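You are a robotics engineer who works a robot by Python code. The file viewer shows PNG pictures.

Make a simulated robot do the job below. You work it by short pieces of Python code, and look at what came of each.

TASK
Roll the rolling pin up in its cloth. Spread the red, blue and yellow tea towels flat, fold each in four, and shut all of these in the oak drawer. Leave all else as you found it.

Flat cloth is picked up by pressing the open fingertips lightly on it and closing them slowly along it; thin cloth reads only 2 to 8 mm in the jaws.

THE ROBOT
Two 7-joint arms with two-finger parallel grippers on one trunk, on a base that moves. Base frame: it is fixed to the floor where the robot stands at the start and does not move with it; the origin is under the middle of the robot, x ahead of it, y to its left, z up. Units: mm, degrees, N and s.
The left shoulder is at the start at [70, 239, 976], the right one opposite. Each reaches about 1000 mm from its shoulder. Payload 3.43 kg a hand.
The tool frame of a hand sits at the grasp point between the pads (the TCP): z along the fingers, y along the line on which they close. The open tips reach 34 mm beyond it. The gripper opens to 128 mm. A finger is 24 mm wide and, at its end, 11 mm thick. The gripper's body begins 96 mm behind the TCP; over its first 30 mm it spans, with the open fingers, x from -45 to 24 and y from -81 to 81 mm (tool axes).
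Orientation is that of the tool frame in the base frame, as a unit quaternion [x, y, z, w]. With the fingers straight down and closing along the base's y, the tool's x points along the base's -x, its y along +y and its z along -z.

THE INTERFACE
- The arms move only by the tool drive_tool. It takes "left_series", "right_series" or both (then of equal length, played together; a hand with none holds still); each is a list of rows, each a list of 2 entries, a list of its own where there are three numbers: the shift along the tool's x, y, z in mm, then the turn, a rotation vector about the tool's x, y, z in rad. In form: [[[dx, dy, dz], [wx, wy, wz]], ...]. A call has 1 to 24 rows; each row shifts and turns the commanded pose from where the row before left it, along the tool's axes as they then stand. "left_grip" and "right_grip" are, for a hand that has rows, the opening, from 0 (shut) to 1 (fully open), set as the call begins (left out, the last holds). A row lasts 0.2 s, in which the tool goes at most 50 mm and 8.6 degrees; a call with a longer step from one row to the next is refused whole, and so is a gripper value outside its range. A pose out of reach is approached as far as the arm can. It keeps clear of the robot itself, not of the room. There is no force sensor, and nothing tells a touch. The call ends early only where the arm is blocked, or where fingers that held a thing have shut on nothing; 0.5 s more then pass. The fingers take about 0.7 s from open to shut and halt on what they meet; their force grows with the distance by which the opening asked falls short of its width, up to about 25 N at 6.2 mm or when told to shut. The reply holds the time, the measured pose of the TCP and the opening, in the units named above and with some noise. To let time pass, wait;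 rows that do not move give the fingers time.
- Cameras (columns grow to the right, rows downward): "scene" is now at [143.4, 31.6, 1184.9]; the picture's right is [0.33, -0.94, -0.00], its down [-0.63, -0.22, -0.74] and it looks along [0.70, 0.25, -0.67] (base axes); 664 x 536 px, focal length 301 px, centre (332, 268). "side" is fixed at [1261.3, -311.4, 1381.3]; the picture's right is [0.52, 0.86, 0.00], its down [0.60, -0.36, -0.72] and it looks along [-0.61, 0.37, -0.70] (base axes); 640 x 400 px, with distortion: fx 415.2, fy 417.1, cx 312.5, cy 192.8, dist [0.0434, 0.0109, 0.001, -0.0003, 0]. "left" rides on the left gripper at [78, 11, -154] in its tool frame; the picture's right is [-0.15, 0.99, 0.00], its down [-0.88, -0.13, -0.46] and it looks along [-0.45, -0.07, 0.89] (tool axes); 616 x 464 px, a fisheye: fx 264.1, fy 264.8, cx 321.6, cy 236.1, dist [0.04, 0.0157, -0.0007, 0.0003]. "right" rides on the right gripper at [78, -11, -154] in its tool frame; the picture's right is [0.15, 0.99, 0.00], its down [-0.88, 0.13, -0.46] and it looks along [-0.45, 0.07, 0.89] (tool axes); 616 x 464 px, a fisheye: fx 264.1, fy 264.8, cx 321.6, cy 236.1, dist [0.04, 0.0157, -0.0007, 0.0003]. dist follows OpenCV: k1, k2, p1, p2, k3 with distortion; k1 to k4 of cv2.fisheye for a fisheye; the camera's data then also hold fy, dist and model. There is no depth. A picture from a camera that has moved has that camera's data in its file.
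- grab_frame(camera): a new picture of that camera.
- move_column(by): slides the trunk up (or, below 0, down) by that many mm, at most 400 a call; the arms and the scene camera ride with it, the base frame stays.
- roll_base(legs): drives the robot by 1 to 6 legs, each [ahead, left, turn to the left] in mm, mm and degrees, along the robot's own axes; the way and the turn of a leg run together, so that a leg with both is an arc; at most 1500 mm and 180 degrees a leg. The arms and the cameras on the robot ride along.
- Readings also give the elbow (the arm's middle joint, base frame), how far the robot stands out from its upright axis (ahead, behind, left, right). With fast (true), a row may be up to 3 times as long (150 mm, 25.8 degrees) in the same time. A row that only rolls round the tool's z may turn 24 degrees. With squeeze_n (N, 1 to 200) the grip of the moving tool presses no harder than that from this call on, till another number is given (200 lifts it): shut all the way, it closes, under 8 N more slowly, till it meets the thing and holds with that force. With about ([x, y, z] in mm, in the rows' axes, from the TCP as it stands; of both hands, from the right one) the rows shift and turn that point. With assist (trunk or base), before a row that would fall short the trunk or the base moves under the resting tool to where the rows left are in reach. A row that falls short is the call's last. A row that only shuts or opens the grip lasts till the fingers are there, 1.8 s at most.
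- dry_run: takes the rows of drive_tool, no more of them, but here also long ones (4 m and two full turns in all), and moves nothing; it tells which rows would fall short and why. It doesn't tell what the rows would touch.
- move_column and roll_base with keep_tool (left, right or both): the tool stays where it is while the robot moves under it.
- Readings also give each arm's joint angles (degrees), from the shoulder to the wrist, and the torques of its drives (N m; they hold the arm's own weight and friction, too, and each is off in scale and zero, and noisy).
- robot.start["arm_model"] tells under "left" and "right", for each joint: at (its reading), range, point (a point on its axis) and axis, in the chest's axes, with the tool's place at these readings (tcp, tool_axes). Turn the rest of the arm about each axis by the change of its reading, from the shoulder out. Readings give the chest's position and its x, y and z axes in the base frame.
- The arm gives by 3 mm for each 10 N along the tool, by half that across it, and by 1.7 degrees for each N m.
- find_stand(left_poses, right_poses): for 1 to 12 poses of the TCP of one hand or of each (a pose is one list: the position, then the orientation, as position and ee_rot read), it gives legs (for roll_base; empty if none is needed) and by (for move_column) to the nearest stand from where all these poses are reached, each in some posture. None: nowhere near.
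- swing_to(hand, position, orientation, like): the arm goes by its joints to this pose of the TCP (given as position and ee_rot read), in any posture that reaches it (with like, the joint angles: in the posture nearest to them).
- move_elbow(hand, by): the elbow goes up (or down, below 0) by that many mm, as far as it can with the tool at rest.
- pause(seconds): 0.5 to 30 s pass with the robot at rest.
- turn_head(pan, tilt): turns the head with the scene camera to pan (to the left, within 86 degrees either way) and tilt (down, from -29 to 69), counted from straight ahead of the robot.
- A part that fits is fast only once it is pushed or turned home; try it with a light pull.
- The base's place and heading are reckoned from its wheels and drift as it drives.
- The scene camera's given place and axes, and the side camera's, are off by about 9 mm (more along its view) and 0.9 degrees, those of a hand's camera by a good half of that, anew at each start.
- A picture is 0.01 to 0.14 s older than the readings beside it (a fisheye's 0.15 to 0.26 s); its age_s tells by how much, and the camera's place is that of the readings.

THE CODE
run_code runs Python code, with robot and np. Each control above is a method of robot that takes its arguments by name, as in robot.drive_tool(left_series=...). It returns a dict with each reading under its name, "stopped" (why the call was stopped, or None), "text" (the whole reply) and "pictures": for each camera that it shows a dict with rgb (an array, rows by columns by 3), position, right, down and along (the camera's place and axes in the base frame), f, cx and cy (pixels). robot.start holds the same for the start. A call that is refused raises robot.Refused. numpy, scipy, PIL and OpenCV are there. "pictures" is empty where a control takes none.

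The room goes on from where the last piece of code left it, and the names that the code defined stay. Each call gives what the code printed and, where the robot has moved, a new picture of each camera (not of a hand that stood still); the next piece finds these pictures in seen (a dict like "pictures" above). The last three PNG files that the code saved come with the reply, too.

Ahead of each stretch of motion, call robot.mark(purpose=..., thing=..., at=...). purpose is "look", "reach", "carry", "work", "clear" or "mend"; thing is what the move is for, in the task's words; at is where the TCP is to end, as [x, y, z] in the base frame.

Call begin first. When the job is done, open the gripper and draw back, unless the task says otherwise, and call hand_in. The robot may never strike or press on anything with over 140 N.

Request:
begin()

```text
The code runs in /workdir/runs/start0.
time_s: 0.0
left_position: [657.7, 299.9, 1026.0]
left_ee_rot: [0.0, 1.0, -0.001, -0.001]
left_finger_gap: 128.0
left_joint angles: [129.6, 35.0, -115.3, 73.9, 120.4, -98.2, 34.0]
left_joint torques: [25.58, -7.33, 8.93, -3.05, 0.06, -0.05, 0.13]
left_elbow: [362.0, 461.0, 1200.0]
right_position: [680.2, -160.4, 995.2]
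right_ee_rot: [0.0, 1.0, 0.0, -0.001]
right_finger_gap: 128.0
right_joint angles: [121.1, 23.1, -105.5, 71.2, -62.5, 96.8, -134.2]
right_joint torques: [27.95, -1.26, 8.89, -3.51, -0.11, 0.31, -0.01]
right_elbow: [422.0, -379.0, 1179.0]
trunk travel left (down, up): [-457.0, 483.0]
robot x, y, heading: [0.0, -0.3, -0.1]
stands out: [740.0, 300.0, 550.0, 460.0]
chest position: [4.5, 0.5, 976.2]
chest axes: [[1.0, 0.0, -0.0046], [0.0, 1.0, -0.0005], [0.0046, 0.0005, 1.0]]
head pan, tilt: [19.4, 41.8]
at 0 s; pictures: scene, right, left, side
```

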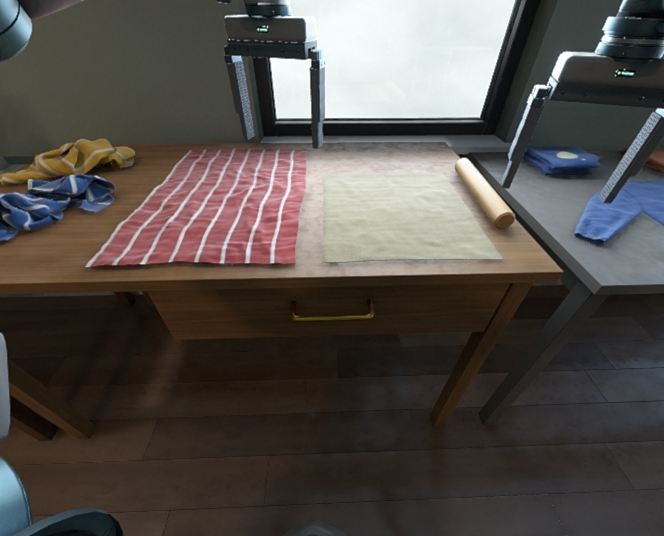

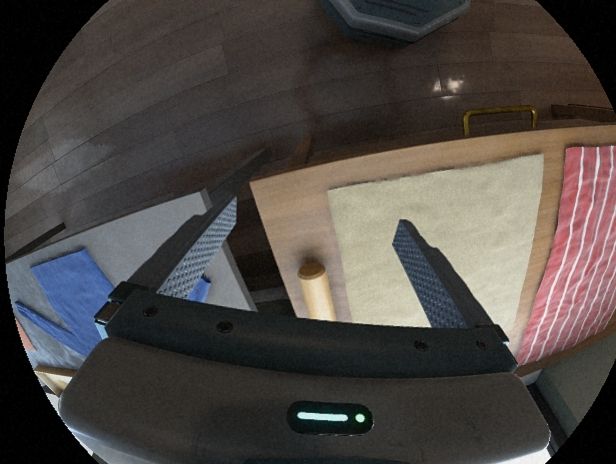

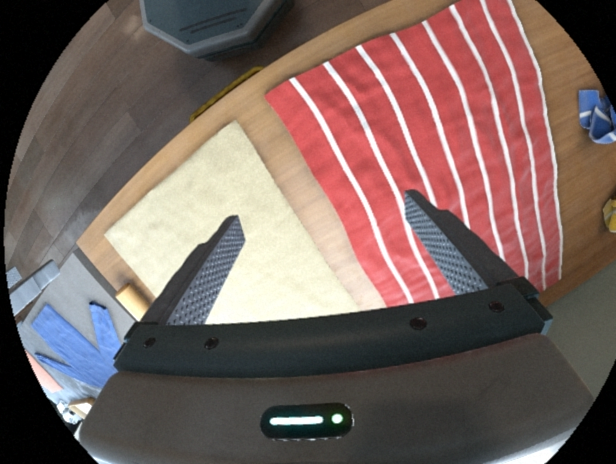

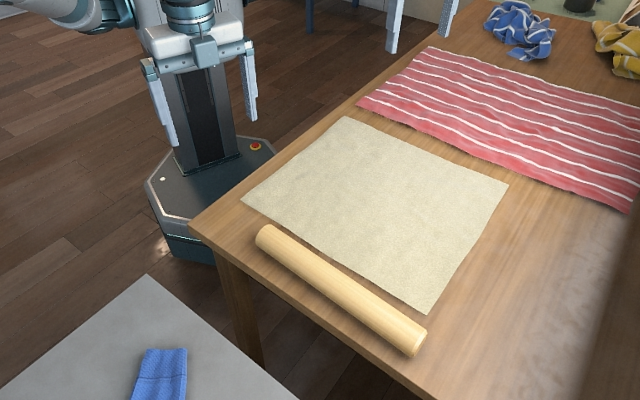

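```python
import json
s=robot.start
for k,v in s.items():
    if k=='pictures':
        for c,p in v.items():
            print(c,{kk:(vv if kk!='rgb' else vv.shape) for kk,vv in p.items()})
    elif k=='text': pass
    else: print(k,v)
print([m for m in dir(robot) if not m.startswith('_')])
import os; print(os.getcwd(), os.listdir('.'))
```

```text
stopped None
time_s 0.0
left_position [657.7, 299.9, 1026.0]
left_ee_rot [0.0, 1.0, -0.001, -0.001]
left_finger_gap 128.0
left_joint angles [129.6, 35.0, -115.3, 73.9, 120.4, -98.2, 34.0]
left_joint torques [25.58, -7.33, 8.93, -3.05, 0.06, -0.05, 0.13]
left_elbow [362.0, 461.0, 1200.0]
right_position [680.2, -160.4, 995.2]
right_ee_rot [0.0, 1.0, 0.0, -0.001]
right_finger_gap 128.0
right_joint angles [121.1, 23.1, -105.5, 71.2, -62.5, 96.8, -134.2]
right_joint torques [27.95, -1.26, 8.89, -3.51, -0.11, 0.31, -0.01]
right_elbow [422.0, -379.0, 1179.0]
trunk travel left (down, up) [-457.0, 483.0]
robot x, y, heading [0.0, -0.3, -0.1]
stands out [740.0, 300.0, 550.0, 460.0]
chest position [4.5, 0.5, 976.2]
chest axes [[1.0, 0.0, -0.0046], [0.0, 1.0, -0.0005], [0.0046, 0.0005, 1.0]]
head pan, tilt [19.4, 41.8]
scene {'position': array([ 143.4,   31.6, 1184.9]), 'right': array([ 0.3326, -0.9431, -0.0011]), 'down': array([-0.6322, -0.2221, -0.7423]), 'along': array([ 0.6998,  0.2476, -0.6701]), 'f': 300.9, 'cx': 332.0, 'cy': 268.0, 'age_s': 0.044, 'rgb': (536, 664, 3)}
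right {'position': array([ 602.7, -172.1, 1149. ]), 'right': array([-1.452e-01,  9.894e-01, -2.000e-04]), 'down': array([0.8806, 0.1292, 0.4559]), 'along': array([ 0.4511,  0.066 , -0.8901]), 'f': 264.1, 'cx': 321.6, 'cy': 236.1, 'fy': 264.8, 'dist': array([ 0.04  ,  0.0157, -0.0007,  0.0003]), 'model': 'fisheye', 'age_s': 0.18, 'rgb': (464, 616, 3)}
left {'position': array([ 581.2,  312.7, 1179.6]), 'right': array([ 1.466e-01,  9.892e-01, -5.000e-04]), 'down': array([ 0.8806, -0.1303,  0.4555]), 'along': array([ 0.4506, -0.0673, -0.8902]), 'f': 264.1, 'cx': 321.6, 'cy': 236.1, 'fy': 264.8, 'dist': array([ 0.04  ,  0.0157, -0.0007,  0.0003]), 'model': 'fisheye', 'age_s': 0.21, 'rgb': (464, 616, 3)}
side {'position': array([1261.3, -311.4, 1381.3]), 'right': array([0.5177, 0.8556, 0.    ]), 'down': array([ 0.5961, -0.3607, -0.7173]), 'along': array([-0.6137,  0.3714, -0.6967]), 'f': 415.2, 'cx': 312.5, 'cy': 192.8, 'fy': 417.1, 'dist': array([ 0.0434,  0.0109,  0.001 , -0.0003,  0.    ]), 'model': 'radial', 'age_s': 0.074, 'rgb': (400, 640, 3)}
arm_model {'left': {'at': [129.62, 34.99, -115.35, 73.93, 120.4, -98.19, 33.99], 'range': [[-66.0, 170.0], [-23.0, 147.0], [-147.0, 147.0], [2.0, 144.0], [-164.0, 164.0], [-115.0, 115.0], [-172.0, 172.0]], 'point': [[65.5, 162.8, 0.7], [65.5, 239.0, 0.8], [146.3, 312.6, 68.3], [356.8, 460.3, 226.1], [458.7, 425.4, 258.6], [646.4, 298.9, 292.6], [646.8, 298.9, 237.6]], 'axis': [[0.0, -1.0, -0.0005], [-0.6412, -0.0004, 0.7673], [-0.6287, -0.5731, -0.5256], [0.3911, 0.3512, -0.8507], [-0.8199, 0.5529, -0.1487], [-0.5585, -0.8295, -0.0044], [-0.0077, -0.0001, 1.0]], 'slides': [False, False, False, False, False, False, False], 'tcp': [648.2, 298.9, 56.6], 'tool_axes': [[-1.0, -0.0005, -0.0077], [-0.0005, 1.0, 0.0001], [0.0077, 0.0001, -1.0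]]}, 'right': {'at': [121.1, 23.14, -105.54, 71.16, -62.52, 96.83, -134.19], 'range': [[-66.0, 170.0], [-23.0, 147.0], [-147.0, 147.0], [2.0, 144.0], [-164.0, 164.0], [-115.0, 115.0], [-172.0, 172.0]], 'point': [[65.5, -163.8, 0.6], [65.5, -239.9, 0.5], [166.4, -290.5, 62.0], [417.0, -379.5, 204.4], [510.9, -324.3, 233.0], [669.2, -161.5, 261.6], [669.6, -161.4, 206.6]], 'axis': [[0.0, -1.0, -0.0005], [0.5204, 0.0004, -0.8539], [0.7852, -0.3933, 0.4783], [-0.4114, 0.246, 0.8776], [0.6915, 0.7115, 0.1248], [-0.7166, 0.6975, -0.0056], [0.0082, 0.0004, -1.0]], 'slides': [False, False, False, False, False, False, False], 'tcp': [671.1, -161.4, 25.6], 'tool_axes': [[-1.0, 0.0005, -0.0082], [0.0005, 1.0, 0.0004], [0.0082, 0.0004, -1.0]]}}
['Refused', 'start']
/workdir/runs/start0 ['now.json', '.link', '.new', '.mark', '.shown', 'printed.txt', 'pics']
at 0 s; pictures: none, as the robot has not moved
```

```python
import cv2
from PIL import Image
from scipy.spatial.transform import Rotation as Rot
np.set_printoptions(precision=1,suppress=True,linewidth=150)
def Kof(p): return np.array([[p['f'],0,p['cx']],[0,p.get('fy',p['f']),p['cy']],[0,0,1.]])
def Rof(p):
    R=np.stack([p['right'],p['down'],p['along']],1).astype(float)
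    U,_,V=np.linalg.svd(R); return U@V
def rays(p,uv):
    uv=np.array(uv,float).reshape(-1,1,2); K=Kof(p)
    m=p.get('model')
    if m=='fisheye':
        xy=(uv[:,0]-[K[0,2],K[1,2]])/[K[0,0],K[1,1]]
        rd=np.linalg.norm(xy,axis=1); th=rd.copy(); k=p['dist']
        for _ in range(20):
            f=th*(1+k[0]*th**2+k[1]*th**4+k[2]*th**6+k[3]*th**8)-rd
            df=1+3*k[0]*th**2+5*k[1]*th**4+7*k[2]*th**6+9*k[3]*th**8
            th-=f/df
        d=np.c_[xy/np.maximum(rd,1e-9)[:,None]*np.sin(th)[:,None],np.cos(th)]
    else:
        if m=='radial': xy=cv2.undistortPoints(uv,K,np.array(p['dist'],float))[:,0]
        else: xy=(uv[:,0]-[K[0,2],K[1,2]])/[K[0,0],K[1,1]]
        d=np.c_[xy,np.ones(len(xy))]
    d=d@Rof(p).T
    return d/np.linalg.norm(d,axis=1)[:,None]
def onz(p,uv,z):
    d=rays(p,uv); o=np.array(p['position'],float)
    return o+d*((z-o[2])/d[:,2])[:,None]
def proj(p,P):
    P=np.array(P,float).reshape(-1,3); c=(P-p['position'])@Rof(p); K=Kof(p); m=p.get('model')
    if m=='fisheye':
        r=np.linalg.norm(c[:,:2],axis=1); th=np.arctan2(r,c[:,2]); k=p['dist']
        rd=th*(1+k[0]*th**2+k[1]*th**4+k[2]*th**6+k[3]*th**8)
        xy=c[:,:2]/np.maximum(r,1e-9)[:,None]*rd[:,None]
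    else:
        xy=c[:,:2]/np.maximum(c[:,2:3],1e-6)
        if m=='radial':
            k=p['dist']; r2=(xy**2).sum(1); x,y=xy.T
            s=1+k[0]*r2+k[1]*r2**2+k[4]*r2**3
            xy=np.c_[x*s+2*k[2]*x*y+k[3]*(r2+2*x*x), y*s+k[2]*(r2+2*y*y)+2*k[3]*x*y]
    return xy*[K[0,0],K[1,1]]+[K[0,2],K[1,2]]
def tri(obs):
    A=np.zeros((3,3));b=np.zeros(3);L=[]
    for p,uv in obs:
        d=rays(p,[uv])[0];o=np.array(p['position'],float);M=np.eye(3)-np.outer(d,d);A+=M;b+=M@o;L.append((M,o))
    X=np.linalg.solve(A,b)
    return X,np.array([np.linalg.norm(M@(X-o)) for M,o in L])
def zoom(p,box=None,s=3,name='z.png',grid=True,pts=None,gam=1.0):
    im=p['rgb'] if isinstance(p,dict) else p
    if box is None: box=(0,0,im.shape[1],im.shape[0])
    x0,y0,x1,y1=box
    c=im[y0:y1,x0:x1]
    if gam!=1: c=(255*(c/255.)**gam).astype(np.uint8)
    c=cv2.resize(np.ascontiguousarray(c),None,fx=s,fy=s,interpolation=cv2.INTER_CUBIC)
    if grid:
        st=20 if s>=3 else 50
        if s>=7: st=10
        for x in range((x0//st+1)*st,x1,st):
            X=int((x-x0+.5)*s); cv2.line(c,(X,0),(X,8),(0,255,0),1); cv2.putText(c,str(x),(X-12,20),0,.38,(0,255,0),1)
        for y in range((y0//st+1)*st,y1,st):
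            Y=int((y-y0+.5)*s); cv2.line(c,(0,Y),(8,Y),(0,255,0),1); cv2.putText(c,str(y),(10,Y+4),0,.38,(0,255,0),1)
    if pts is not None:
        for u,v in pts: cv2.drawMarker(c,(int((u-x0+.5)*s),int((v-y0+.5)*s)),(255,0,255),cv2.MARKER_CROSS,10,1)
    Image.fromarray(c).save(name)
def top(p,z,xr=(400,1200),yr=(-300,1000),s=1.0,name='top.png',pts=None,gam=1.0,ret=False,step=50):
    # top view: up=+x, left=+y
    xs=np.arange(xr[1],xr[0],-1/s); ys=np.arange(yr[1],yr[0],-1/s)
    Y,X=np.meshgrid(ys,xs); P=np.c_[X.ravel(),Y.ravel(),np.full(X.size,z)]
    uv=proj(p,P).reshape(X.shape+(2,)).astype(np.float32)
    c=cv2.remap(np.ascontiguousarray(p['rgb']),uv[...,0],uv[...,1],cv2.INTER_CUBIC)
    if ret: return c,X,Y
    if gam!=1: c=(255*(c/255.)**gam).astype(np.uint8)
    o=c.copy()
    for x in range(int(np.ceil(xr[0]/step))*step,int(xr[1]),step):
        r=int((xr[1]-x)*s); cv2.line(o,(0,r),(c.shape[1],r),(0,255,0),1)
    for y in range(int(np.ceil(yr[0]/step))*step,int(yr[1]),step):
        q=int((yr[1]-y)*s); cv2.line(o,(q,0),(q,c.shape[0]),(0,255,0),1)
    c=cv2.addWeighted(c,.82,o,.18,0)
    for x in range(int(np.ceil(xr[0]/step))*step,int(xr[1]),step):
        r=int((xr[1]-x)*s); cv2.putText(c,str(x),(2,r+4),0,.4,(0,255,0),1)
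    for y in range(int(np.ceil(yr[0]/step))*step,int(yr[1]),step):
        q=int((yr[1]-y)*s); cv2.putText(c,str(y),(q-14,12),0,.4,(0,255,0),1)
    if pts is not None:
        for q in pts: cv2.drawMarker(c,(int((yr[1]-q[1])*s),int((xr[1]-q[0])*s)),(255,0,255),cv2.MARKER_CROSS,12,1)
    if name: Image.fromarray(c).save(name)
    return c
P0=robot.start['pictures']
zoom(P0['scene'],(0,100,664,460),2,'a.png',gam=.7)
zoom(P0['side'],None,2,'b.png')
zoom(P0['right'],(0,0,616,400),2,'c.png',gam=.8)
```

```text
at 0 s; pictures: a.png, b.png, c.png
```

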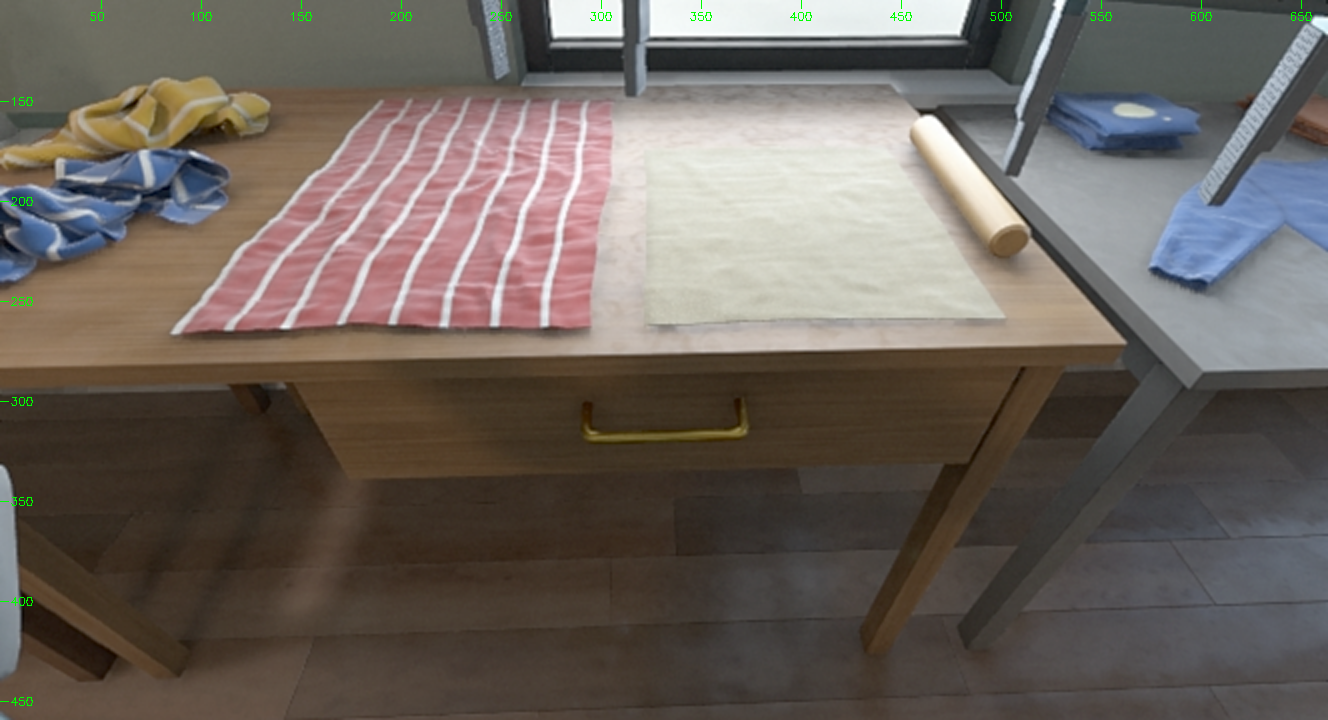

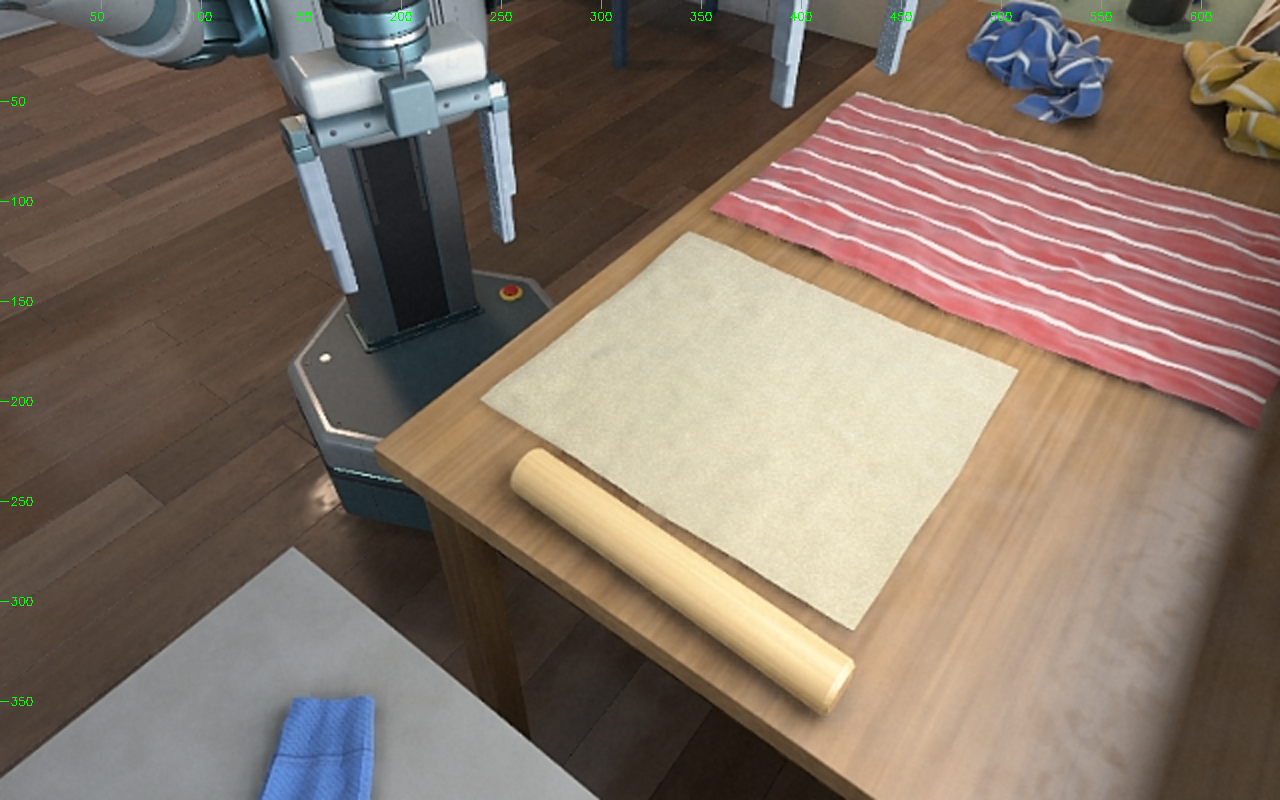

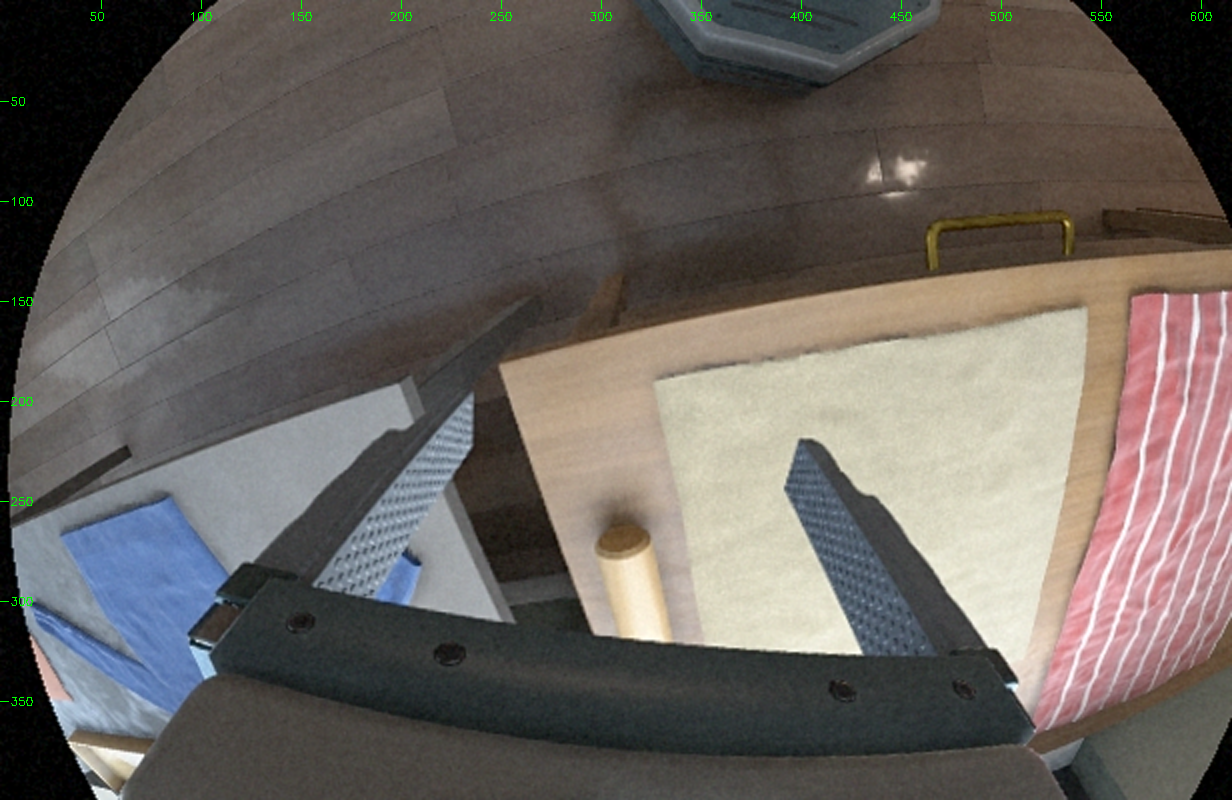

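```python
S,D,Rr,Lf=P0['scene'],P0['side'],P0['right'],P0['left']
obs={'tabNR':[(S,(562,272)),(D,(188.5,224)),(Rr,(249.5,182)),(Lf,(78,243))],
'clNR':[(S,(502,258.5)),(D,(240.5,199.5)),(Rr,(327,189.5)),(Lf,(104,235))],
'clNL':[(S,(324,262)),(D,(345,115.5)),(Rr,(543,153.5)),(Lf,(236,121))],
'clFR':[(S,(447,174)),(D,(426.5,315))],
'clFL':[(S,(323,175)),(D,(508.5,184.5))],
'redNR':[(S,(295,263)),(D,(355,105)),(Rr,(565,146)),(Lf,(265,94))],
'redNL':[(S,(85.5,266.5)),(D,(429,46))],
'redFR':[(S,(305.5,150)),(D,(629,213))],
'pinN':[(S,(504.5,219)),(Rr,(311,270))],
'hR':[(S,(371,315)),(Rr,(466,113))],
'hL':[(S,(293,318)),(Rr,(534,108))],
}
for k,o in obs.items(): print(k,*tri(o))
zoom(Lf,(0,0,616,400),2,'c.png',gam=.8)
```

```text
tabNR [ 706.2 -249.   795.7] [13.  10.1 10.5  7.1]
clNR [ 701.5 -141.2  800.9] [12.   9.1  9.9  5.4]
clNL [572.1 194.7 798.7] [10.  12.9 11.6  4.9]
clFR [1066.5    1.3  794.7] [10. 10.]
clFL [935.  344.4 796.6] [7.5 7.5]
redNR [545.3 244.  799. ] [ 8.2 11.6 12.6  4.9]
redNL [393.1 627.  804.5] [6.4 6.4]
redFR [1100.7  471.   795.6] [6.9 6.9]
pinN [ 847.1 -152.2  794.4] [1.9 1.9]
hR [552.7  87.8 683.7] [1.8 1.8]
hL [493.2 242.5 681.4] [0.4 0.4]
at 0 s; pictures: c.png
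```

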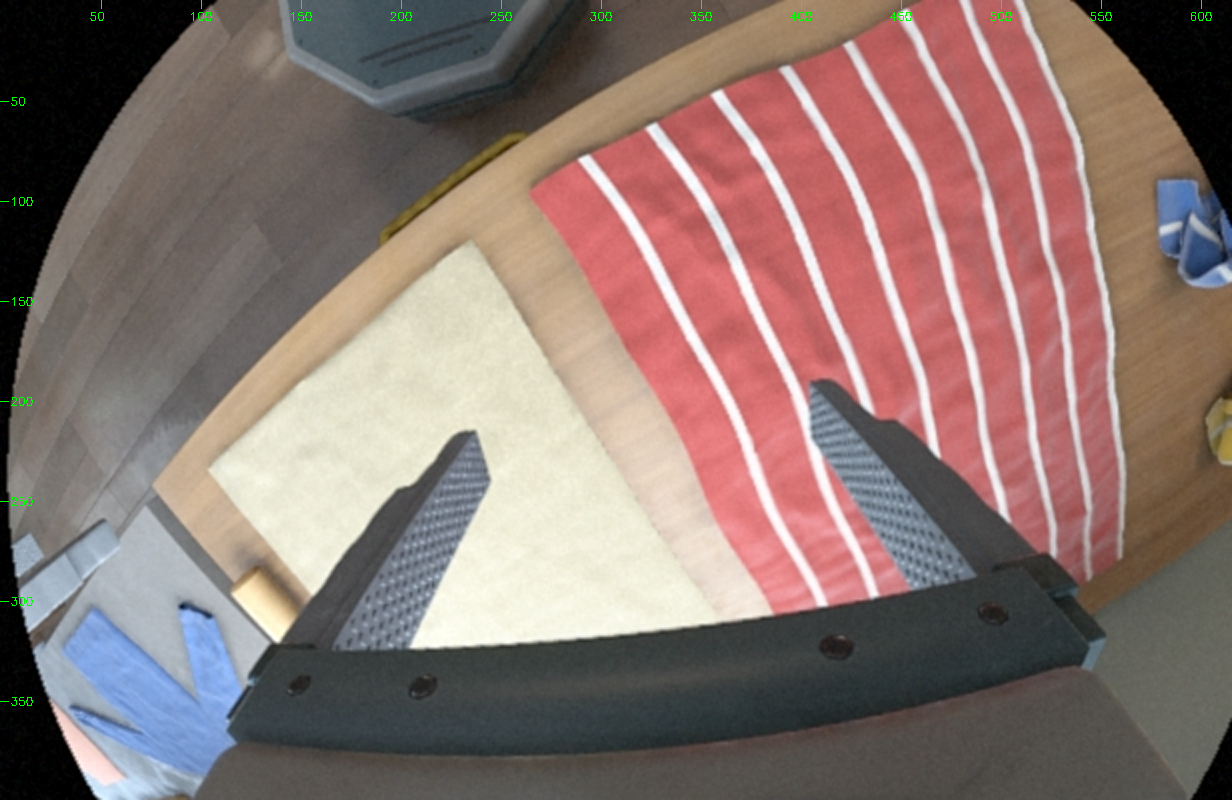

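```python
robot.mark(purpose="look",thing="blue and yellow tea towels",at=[657.7,299.9,1026.0])
r=robot.turn_head(pan=58,tilt=35)
print(r['text'])
P1=robot.grab_frame(camera='scene')
print(P1.keys())
```

```text
time_s: 1.4
left_position: [658.0, 300.1, 1025.9]
left_ee_rot: [0.0, 1.0, -0.001, -0.001]
left_finger_gap: 128.0
left_joint angles: [129.6, 35.0, -115.3, 73.8, 120.4, -98.2, 33.9]
left_joint torques: [25.95, -7.65, 8.73, -2.5, -0.03, -0.03, 0.06]
left_elbow: [363.0, 461.0, 1200.0]
right_position: [680.5, -160.2, 995.3]
right_ee_rot: [0.0, 1.0, -0.001, -0.001]
right_finger_gap: 128.0
right_joint angles: [121.1, 23.1, -105.5, 71.0, -62.5, 96.9, -134.3]
right_joint torques: [28.4, -1.24, 8.69, -3.73, -0.19, 0.32, 0.02]
right_elbow: [423.0, -378.0, 1179.0]
trunk travel left (down, up): [-457.0, 483.0]
robot x, y, heading: [0.0, -0.3, -0.1]
stands out: [740.0, 300.0, 550.0, 460.0]
chest position: [4.5, 0.5, 976.2]
chest axes: [[1.0, 0.0, -0.0046], [0.0, 1.0, -0.0005], [0.0046, 0.0005, 1.0]]
head pan, tilt: [58.0, 35.1]
dict_keys(['stopped', 'text', 'taken', 'pictures'])
at 1 s; pictures: scene, side
```

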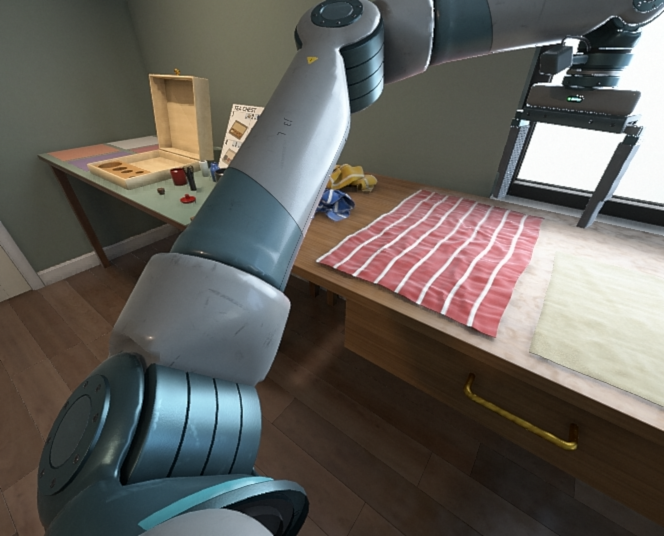

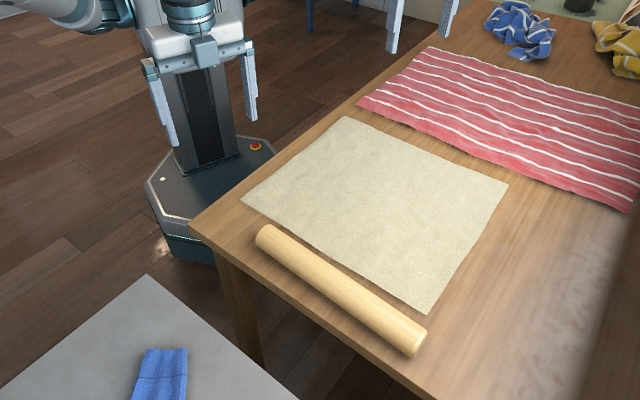

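```python
S1=P1['pictures']['scene']
print({k:v for k,v in S1.items() if k!='rgb'})
def crops(items,name,h=14,s=9,cols=6,gam=0.85):
    tiles=[]
    for lab,p,(u,v) in items:
        im=p['rgb']; im=cv2.copyMakeBorder(np.ascontiguousarray(im),40,40,40,40,cv2.BORDER_CONSTANT)
        ui,vi=int(round(u)),int(round(v))
        c=im[vi+40-h:vi+40+h+1,ui+40-h:ui+40+h+1]
        c=(255*(c/255.)**gam).astype(np.uint8)
        c=cv2.resize(c,None,fx=s,fy=s,interpolation=cv2.INTER_CUBIC)
        X,Y=int((u-ui+h+.5)*s),int((v-vi+h+.5)*s)
        cv2.circle(c,(X,Y),2,(255,0,255),-1)
        for k in range(-10,11,5):
            cv2.line(c,(X+k*s,0),(X+k*s,6),(0,255,0),1); cv2.line(c,(0,Y+k*s),(6,Y+k*s),(0,255,0),1)
        cv2.putText(c,f"{lab} {u},{v}",(4,c.shape[0]-6),0,.45,(0,255,0),1)
        tiles.append(c)
    while len(tiles)%cols: tiles.append(np.zeros_like(tiles[0]))
    Image.fromarray(np.vstack([np.hstack(tiles[i:i+cols]) for i in range(0,len(tiles),cols)])).save(name)
nm={id(S):'S',id(D):'D',id(Rr):'R',id(Lf):'L'}
it=[(k+nm[id(p)],p,uv) for k,o in obs.items() for p,uv in o]
crops(it,'a.png',s=8,cols=6)
it=[('Lf1 S',S,(250,139)),('Lf2 S',S,(317,147)),('Rf1 S',S,(507,187)),('Rf2 S',S,(606,201)),('Lf1 D',D,(443,36)),('Lf2 D',D,(391,53)),('Rf1 D',D,(254,120)),('Rf2 D',D,(174,145)),
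('L',Lf,(236,216)),('L',Lf,(411,190)),('R',Rr,(236,197)),('R',Rr,(402,220))]
crops(it,'b.png',h=22,s=6,cols=4)
```

```text
{'position': array([ 107.7,   84.1, 1196.3]), 'right': array([ 0.8, -0.5, -0. ]), 'down': array([-0.3, -0.5, -0.8]), 'along': array([ 0.4,  0.7, -0.6]), 'f': 300.9, 'cx': 332.0, 'cy': 268.0, 'age_s': 0.031}
at 1 s; pictures: a.png, b.png
```

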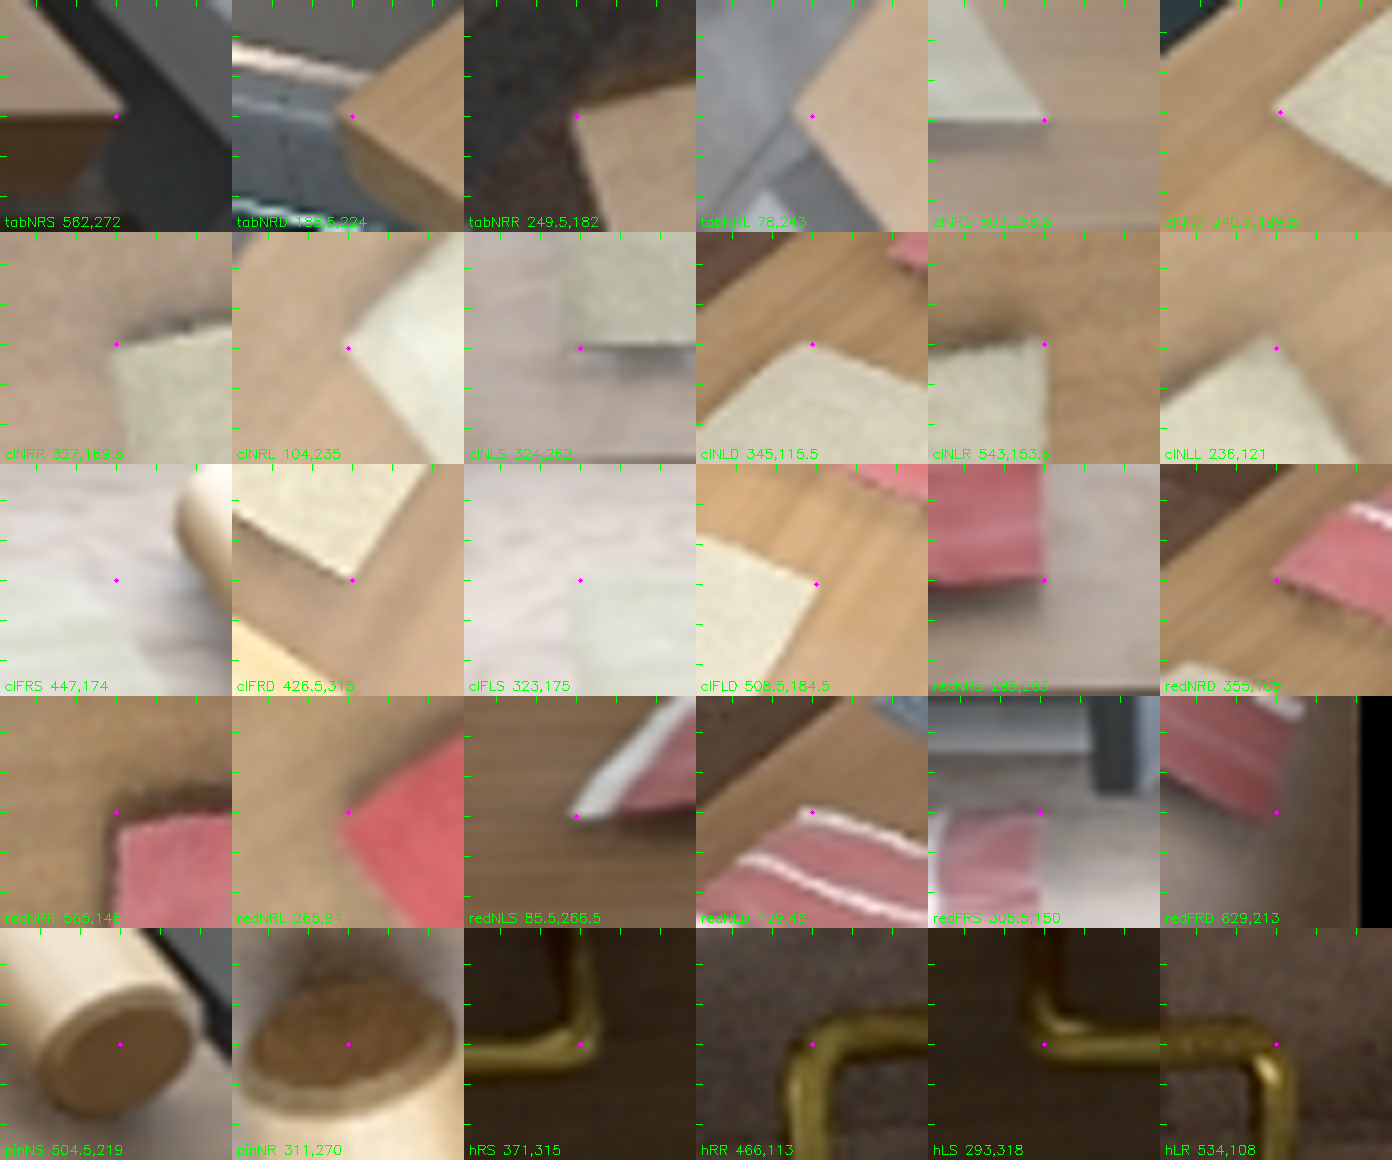

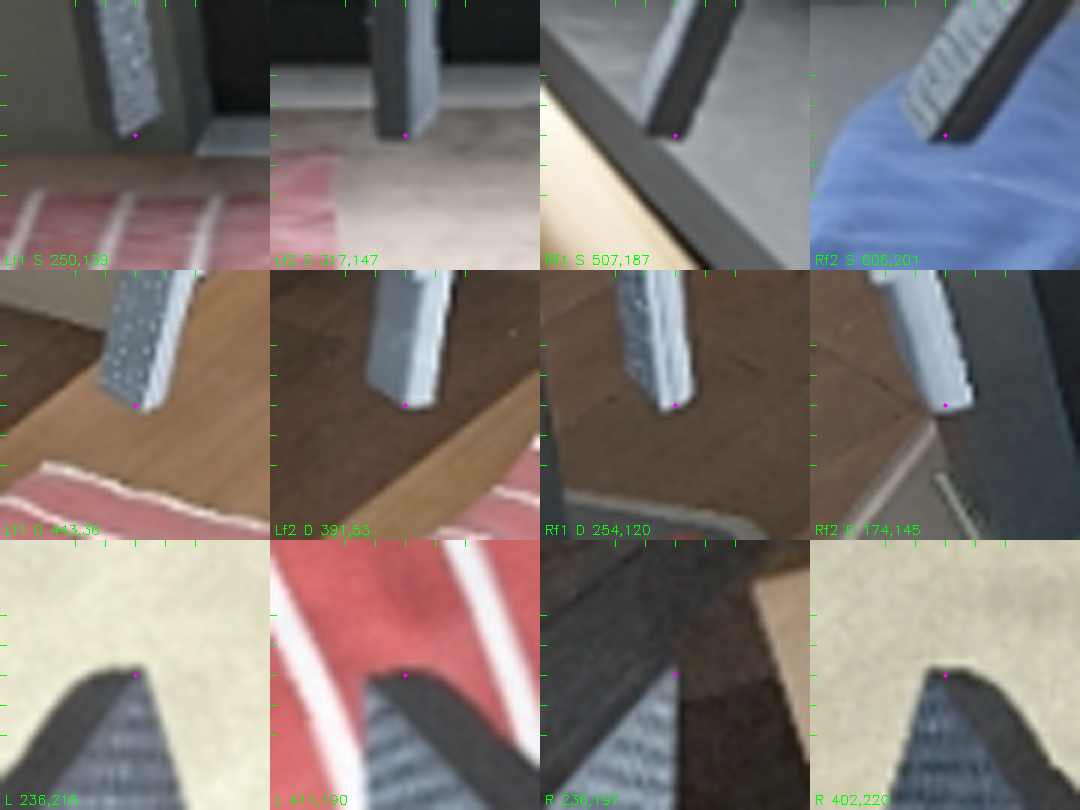

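```python
from scipy.optimize import least_squares
def corr(p,c):
    q=dict(p); R=Rof(p)
    q['position']=np.array(p['position'],float)+R@c[:3]
    R2=R@Rot.from_rotvec(np.radians(c[3:])).as_matrix()
    q['right'],q['down'],q['along']=R2.T
    return q
st=robot.start
def toolpt(st,h,p): return np.array(st[h+'_position'])+Rot.from_quat(st[h+'_ee_rot']).apply(p)
zoom(S1,(300,170,664,470),4,'a.png',gam=.8)
OB=[ # name, cam, pic, uv
('tabNR','scene',S,(563.5,271.5)),('tabNR','side',D,(186.5,223.3)),('tabNR','right',Rr,(249,181.3)),('tabNR','left',Lf,(75.3,242.3)),
('clNR','scene',S,(502.8,258.5)),('clNR','side',D,(239.5,199.2)),('clNR','right',Rr,(326,190.3)),('clNR','left',Lf,(103.2,234.6)),
('clNL','scene',S,(322.3,261.7)),('clNL','side',D,(344,115)),('clNL','right',Rr,(543.3,152.7)),('clNL','left',Lf,(235.3,119.3)),
('clFR','scene',S,(444,173.5)),('clFR','side',D,(426.5,315)),
('clFL','scene',S,(321.7,174.5)),('clFL','side',D,(508.8,184.5)),
('redNR','scene',S,(295,263)),('redNR','side',D,(354.3,104.4)),('redNR','right',Rr,(565.3,147.7)),('redNR','left',Lf,(263.7,95.7)),
('redNL','scene',S,(84.5,267)),('redNL','side',D,(427.5,45.3)),
('redFR','scene',S,(306,149.7)),('redFR','side',D,(628.3,214.5)),
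('pinN','scene',S,(504.3,220.3)),('pinN','right',Rr,(311.2,269)),
('hR','scene',S,(372.3,316)),('hR','right',Rr,(465.5,113)),
('hL','scene',S,(292.5,318)),('hL','right',Rr,(534.5,108)),
]
FT=[('scene',S,toolpt(st,'left',(12,64,34)),(247.5,139.3)),('scene',S,toolpt(st,'left',(12,-64,34)),(312.3,147.5)),
('scene',S,toolpt(st,'right',(12,64,34)),(507.8,187.7)),('scene',S,toolpt(st,'right',(12,-64,34)),(603,202)),
('side',D,toolpt(st,'left',(-12,64,34)),(444.2,37.3)),('side',D,toolpt(st,'left',(-12,-64,34)),(395.7,52.7)),
('side',D,toolpt(st,'right',(-12,64,34)),(251.7,121)),('side',D,toolpt(st,'right',(-12,-64,34)),(178.5,144.7)),
('left',Lf,toolpt(st,'left',(12,-64,34)),(237.3,214.7)),('left',Lf,toolpt(st,'left',(12,64,34)),(404.7,190.5)),
('right',Rr,toolpt(st,'right',(12,-64,34)),(236.3,195)),('right',Rr,toolpt(st,'right',(12,64,34)),(399.3,219))]
CAMS=['scene','side','left','right']
def bundle(OB,FT,plane,verbose=True):
    names=sorted(set(o[0] for o in OB))
    X0=[tri([(o[2],o[3]) for o in OB if o[0]==n])[0] for n in names]
    x0=np.r_[np.zeros(24),795,np.ravel(X0)]
    def res(x):
        C={c:x[6*i:6*i+6] for i,c in enumerate(CAMS)}; h=x[24]; X=dict(zip(names,x[25:].reshape(-1,3)))
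        r=[]
        for n,c,p,uv in OB: r+=list((proj(corr(p,C[c]),X[n])[0]-uv)/0.7)
        for c,p,P,uv in FT: r+=list((proj(corr(p,C[c]),P)[0]-uv)/1.0)
        for n,(dz,sg) in plane.items(): r.append((X[n][2]-h-dz)/sg)
        for c in CAMS:
            k=1 if c in('scene','side') else .55
            r+=list(C[c][:3]/(np.array([5,5,8])*k))+list(C[c][3:]/(.55*k))
        return np.array(r)
    so=least_squares(res,x0,loss='soft_l1',f_scale=2)
    x=so.x; C={c:x[6*i:6*i+6] for i,c in enumerate(CAMS)}; X=dict(zip(names,x[25:].reshape(-1,3)))
    cov=np.linalg.inv(so.jac.T@so.jac)
    if verbose:
        print('h',x[24],np.sqrt(cov[24,24])); 
        for c in C: print(c,C[c][:3],np.round(C[c][3:],2).tolist())
        for n in X: print(n,X[n])
        r=res(x); print(r[:2*len(OB)]*.7); print(r[2*len(OB):2*len(OB)+2*len(FT)])
    return C,X,x[24]
plane={'tabNR':(0,.5),'clNR':(3,1.5),'clNL':(3,1.5),'clFR':(3,1.5),'clFL':(3,1.5),'redNR':(4,2),'redNL':(4,2),'redFR':(4,2)}
C,X,H=bundle(OB,FT,plane)
```

```text
h 798.7086670072348 1.2038289626948353
scene [11.  -2.8  4.8] [0.59, 0.1, -0.32]
side [-4.2  1.4 -1.6] [-0.59, -0.05, -0.04]
left [-0.9 -1.5  3.4] [0.08, -0.17, 0.14]
right [ 1.6 -3.1 -2.3] [0.2, 0.73, -0.22]
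clFL [943.3 335.  801.7]
clFR [1075.2   -2.4  802.2]
clNL [570.8 190.2 801.6]
clNR [ 702.2 -145.2  801.9]
hL [488.6 224.6 710.9]
hR [546.5  75.4 711.7]
pinN [ 820.1 -148.8  820.9]
redFR [1107.9  454.6  802. ]
redNL [400.8 610.6 803.2]
redNR [547.6 237.2 803.1]
tabNR [ 705.3 -253.2  798.6]
[-0.2 -0.3 -0.1  0.  -0.   0.  -0.3 -0.3  0.3  0.1 -0.   0.1  0.2 -0.1  0.1  0.2  0.1  0.2  0.   0.2  0.3  0.1 -0.1  0.  -1.  -0.4 -0.4  0.3 -0.1
 -0.1 -0.   0.   0.5  0.2  0.1  0.1  0.3 -0.   0.2 -0.1 -0.1  0.  -0.   0.2  0.4  0.2  0.1 -0.3  0.3  0.3  0.2  0.2 -0.1 -0.1 -0.1 -0.1 -0.2 -0.3
 -0.2 -0.2]
[ 0.4 -0.3 -0.8 -0.   1.6  0.6 -0.6 -0.1 -0.4 -0.4  0.2 -0.7 -0.1 -0.1  0.9 -0.1  0.3 -0.2 -0.4  0.1  0.2  0.3 -0.7 -0.6]
at 1 s; pictures: a.png
```

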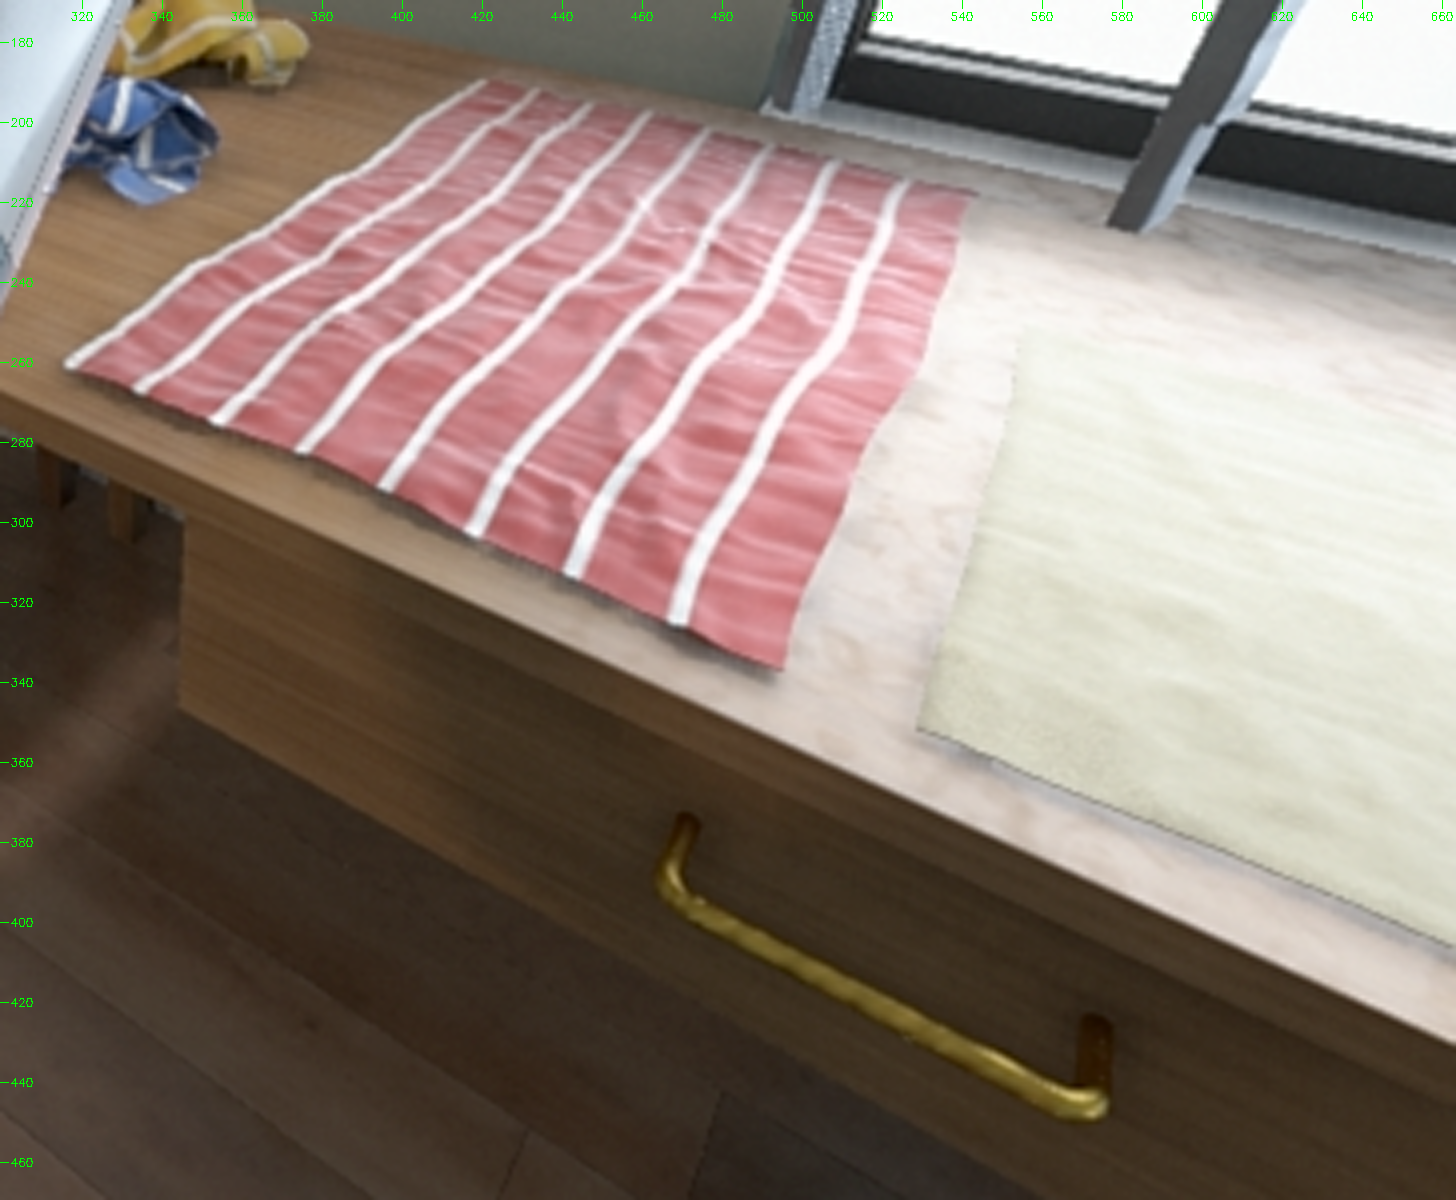

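```python
OB+= [('redNL','scene',S1,(315.5,261.3)),('redNR','scene',S1,(495.3,336.7)),('redFR','scene',S1,(543.7,217.3)),('clNL','scene',S1,(528.5,351.5)),('redFL','scene',S1,(420,189)),('redFL','scene',S,(190,149.7))]
plane['redFL']=(4,2)
C,X,H=bundle(OB,FT,plane)
def cp(p,c): return corr(p,C[c])
Sc,Dc,S1c=cp(S,'scene'),cp(D,'side'),cp(S1,'scene')
E=np.vstack([onz(Sc,[(563.5,271.5),(300,277.5),(0,284)],H),onz(S1c,[(663,430),(300,267)],H),onz(Dc,[(186.5,223.3),(473,0)],H)])
print(E)
print(onz(Sc,[(445.5,142),(130,145)],H), onz(Dc,[(436,400),(640,31)],H))
```

```text
h 798.6598715575544 1.074021371312017
scene [10.1 -3.3  4.5] [0.55, 0.16, -0.25]
side [-4.6  1.6 -1.6] [-0.57, -0.03, -0.01]
left [-0.9 -1.6  3.3] [0.08, -0.17, 0.19]
right [ 1.5 -3.  -2.4] [0.27, 0.74, -0.18]
clFL [943.5 334.8 801.6]
clFR [1075.1   -2.7  802.1]
clNL [570.4 190.7 801.2]
clNR [ 701.9 -145.2  801.7]
hL [488.3 224.9 711.2]
hR [546.2  75.7 711.7]
pinN [ 819.8 -149.   820.7]
redFL [970.5 828.3 802.6]
redFR [1108.4  453.6  802.6]
redNL [401.4 610.4 803.4]
redNR [547.7 237.7 803.6]
tabNR [ 704.9 -253.3  798.6]
[-0.3 -0.5 -0.2  0.  -0.1 -0.  -0.3 -0.2  0.2  0.  -0.   0.1  0.2 -0.1  0.1  0.2 -0.1  0.4  0.1  0.2  0.3 -0.1  0.1 -0.2 -1.1 -0.5 -0.5  0.3 -0.1
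 -0.1 -0.1  0.1  0.4  0.   0.2 -0.1  0.4  0.1  0.2  0.   0.3  0.1 -0.1  0.3  0.5 -0.1  0.2 -0.3  0.2  0.2  0.2  0.1 -0.1 -0.1 -0.1 -0.1 -0.2 -0.3
 -0.2 -0.2 -0.6 -0.3 -0.1  0.7 -0.2  0.4  0.6 -0.3  0.2  0.1 -0.2  0. ]
[ 0.4 -0.2 -0.8  0.1  1.6  0.5 -0.7 -0.3 -0.5 -0.4  0.2 -0.7 -0.1 -0.1  1.  -0.   0.2 -0.1 -0.6  0.1  0.3  0.5 -0.7 -0.6]
[[ 703.5 -253.4  798.7]
 [ 517.8  215.   798.7]
 [ 318.6  719.5  798.7]
 [ 594.5   25.8  798.7]
 [ 362.7  612.9  798.7]
 [ 705.1 -253.   798.7]
 [ 211.   999.6  798.7]]
[[1364.5    7.7  798.7]
 [ 943.4 1066.   798.7]] [[1170.9  -72.6  798.7]
 [ 675.  1222.9  798.7]]
at 1 s; pictures: none, as the robot has not moved
```

```python
TH=np.radians(21.5); TO=np.array([704.9,-253.3,0.]); H=798.7
def TR(): return Rot.from_euler('z',TH).as_matrix()
def t2b(p): return np.array(p,float)@TR().T+TO+[0,0,H]     # table frame: u depth, v left, w above top
def b2t(P): return (np.array(P,float)-TO-[0,0,H])@TR()
def tview(p,w=3,ur=(-150,750),vr=(-100,1500),s=.9,name='top.png',pts=None,gam=.85,step=50,raw=False):
    us=ur[1]-(np.arange(int((ur[1]-ur[0])*s))+.5)/s; vs=vr[1]-(np.arange(int((vr[1]-vr[0])*s))+.5)/s
    V,U=np.meshgrid(vs,us); P=t2b(np.c_[U.ravel(),V.ravel(),np.full(U.size,w)])
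    uv=proj(p,P).reshape(U.shape+(2,)).astype(np.float32)
    c=cv2.remap(np.ascontiguousarray(p['rgb']),uv[...,0],uv[...,1],cv2.INTER_CUBIC)
    if raw: return c,U,V
    c=(255*(c/255.)**gam).astype(np.uint8); o=c.copy()
    xs=range(int(np.ceil(ur[0]/step))*step,int(ur[1]),step); ys=range(int(np.ceil(vr[0]/step))*step,int(vr[1]),step)
    for x in xs: r=int((ur[1]-x)*s); cv2.line(o,(0,r),(c.shape[1],r),(0,255,0),1)
    for y in ys: q=int((vr[1]-y)*s); cv2.line(o,(q,0),(q,c.shape[0]),(0,255,0),1)
    c=cv2.addWeighted(c,.8,o,.2,0)
    for x in xs: r=int((ur[1]-x)*s); cv2.putText(c,str(x),(2,r+4),0,.4,(0,255,0),1)
    for y in ys: q=int((vr[1]-y)*s); cv2.putText(c,str(y),(q-14,12),0,.38,(0,255,0),1)
    if pts is not None:
        for q in pts: cv2.drawMarker(c,(int((vr[1]-q[1])*s),int((ur[1]-q[0])*s)),(255,0,255),cv2.MARKER_CROSS,12,1)
    if name: Image.fromarray(c).save(name)
    return c
def px2t(p,uv,w=3): return b2t(onz(p,uv,H+w))
tview(Sc,name='a.png'); tview(Dc,name='b.png')
for n in X: print(n,b2t(X[n]))
print('robot',b2t([0,0,0]), 'L',b2t(st['left_position']),'R',b2t(st['right_position']))
print('pin',tri([(Dc,(261,238)),(Sc,(504.3,220.3))]), px2t(Dc,[(262,236),(420.5,343)],22))
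print('drawer', )
def onu(p,uv,u):
    d=rays(p,uv)@TR(); o=b2t(p['position']); return o+d*((u-o[0])/d[:,0])[:,None]
def onv(p,uv,v):
    d=rays(p,uv)@TR(); o=b2t(p['position']); return o+d*((v-o[1])/d[:,1])[:,None]
for u in (10,20,30): print(u,onu(Sc,[(174,339),(484,331),(510,283),(146,291),(293,301),(370,299)],u))
print(onu(Sc,[(560,281)],0))
```

```text
clFL [437.5 459.8   2.9]
clFR [436.3  97.5   3.4]
clNL [ 37.6 462.4   2.5]
clNR [ 36.9 101.7   3. ]
hL [-26.3 524.3 -87.5]
hR [-27.1 364.2 -87. ]
pinN [145.2  54.9  22. ]
redFL [643.5 909.    3.9]
redFR [634.5 509.8   3.9]
redNL [ 34.1 914.8   4.7]
redNR [ 33.6 514.5   4.9]
tabNR [ 0.   0.  -0.1]
robot [-563.   494.  -798.7] L [158.8 532.  227.3] R [ 11.1  95.5 196.5]
pin (array([ 823.9, -153. ,  818.2]), array([3.5, 3.5])) [[145.4  49.8  22. ]
 [450.8  42.8  22. ]]
drawer
10 [[  10.   807.4 -197.6]
 [  10.    82.  -198.8]
 [  10.    83.4  -39.4]
 [  10.   807.6  -39.2]
 [  10.   524.4  -78. ]
 [  10.   364.7  -77.4]]
20 [[  20.   815.6 -211.3]
 [  20.    73.1 -212.6]
 [  20.    74.5  -49.5]
 [  20.   815.8  -49.2]
 [  20.   526.   -88.9]
 [  20.   362.4  -88.3]]
30 [[  30.   823.8 -225.1]
 [  30.    64.1 -226.4]
 [  30.    65.6  -59.5]
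 [  30.   824.   -59.3]
 [  30.   527.5  -99.9]
 [  30.   360.2  -99.3]]
[[  0.   -7.4 -26.9]]
at 1 s; pictures: a.png, b.png
```

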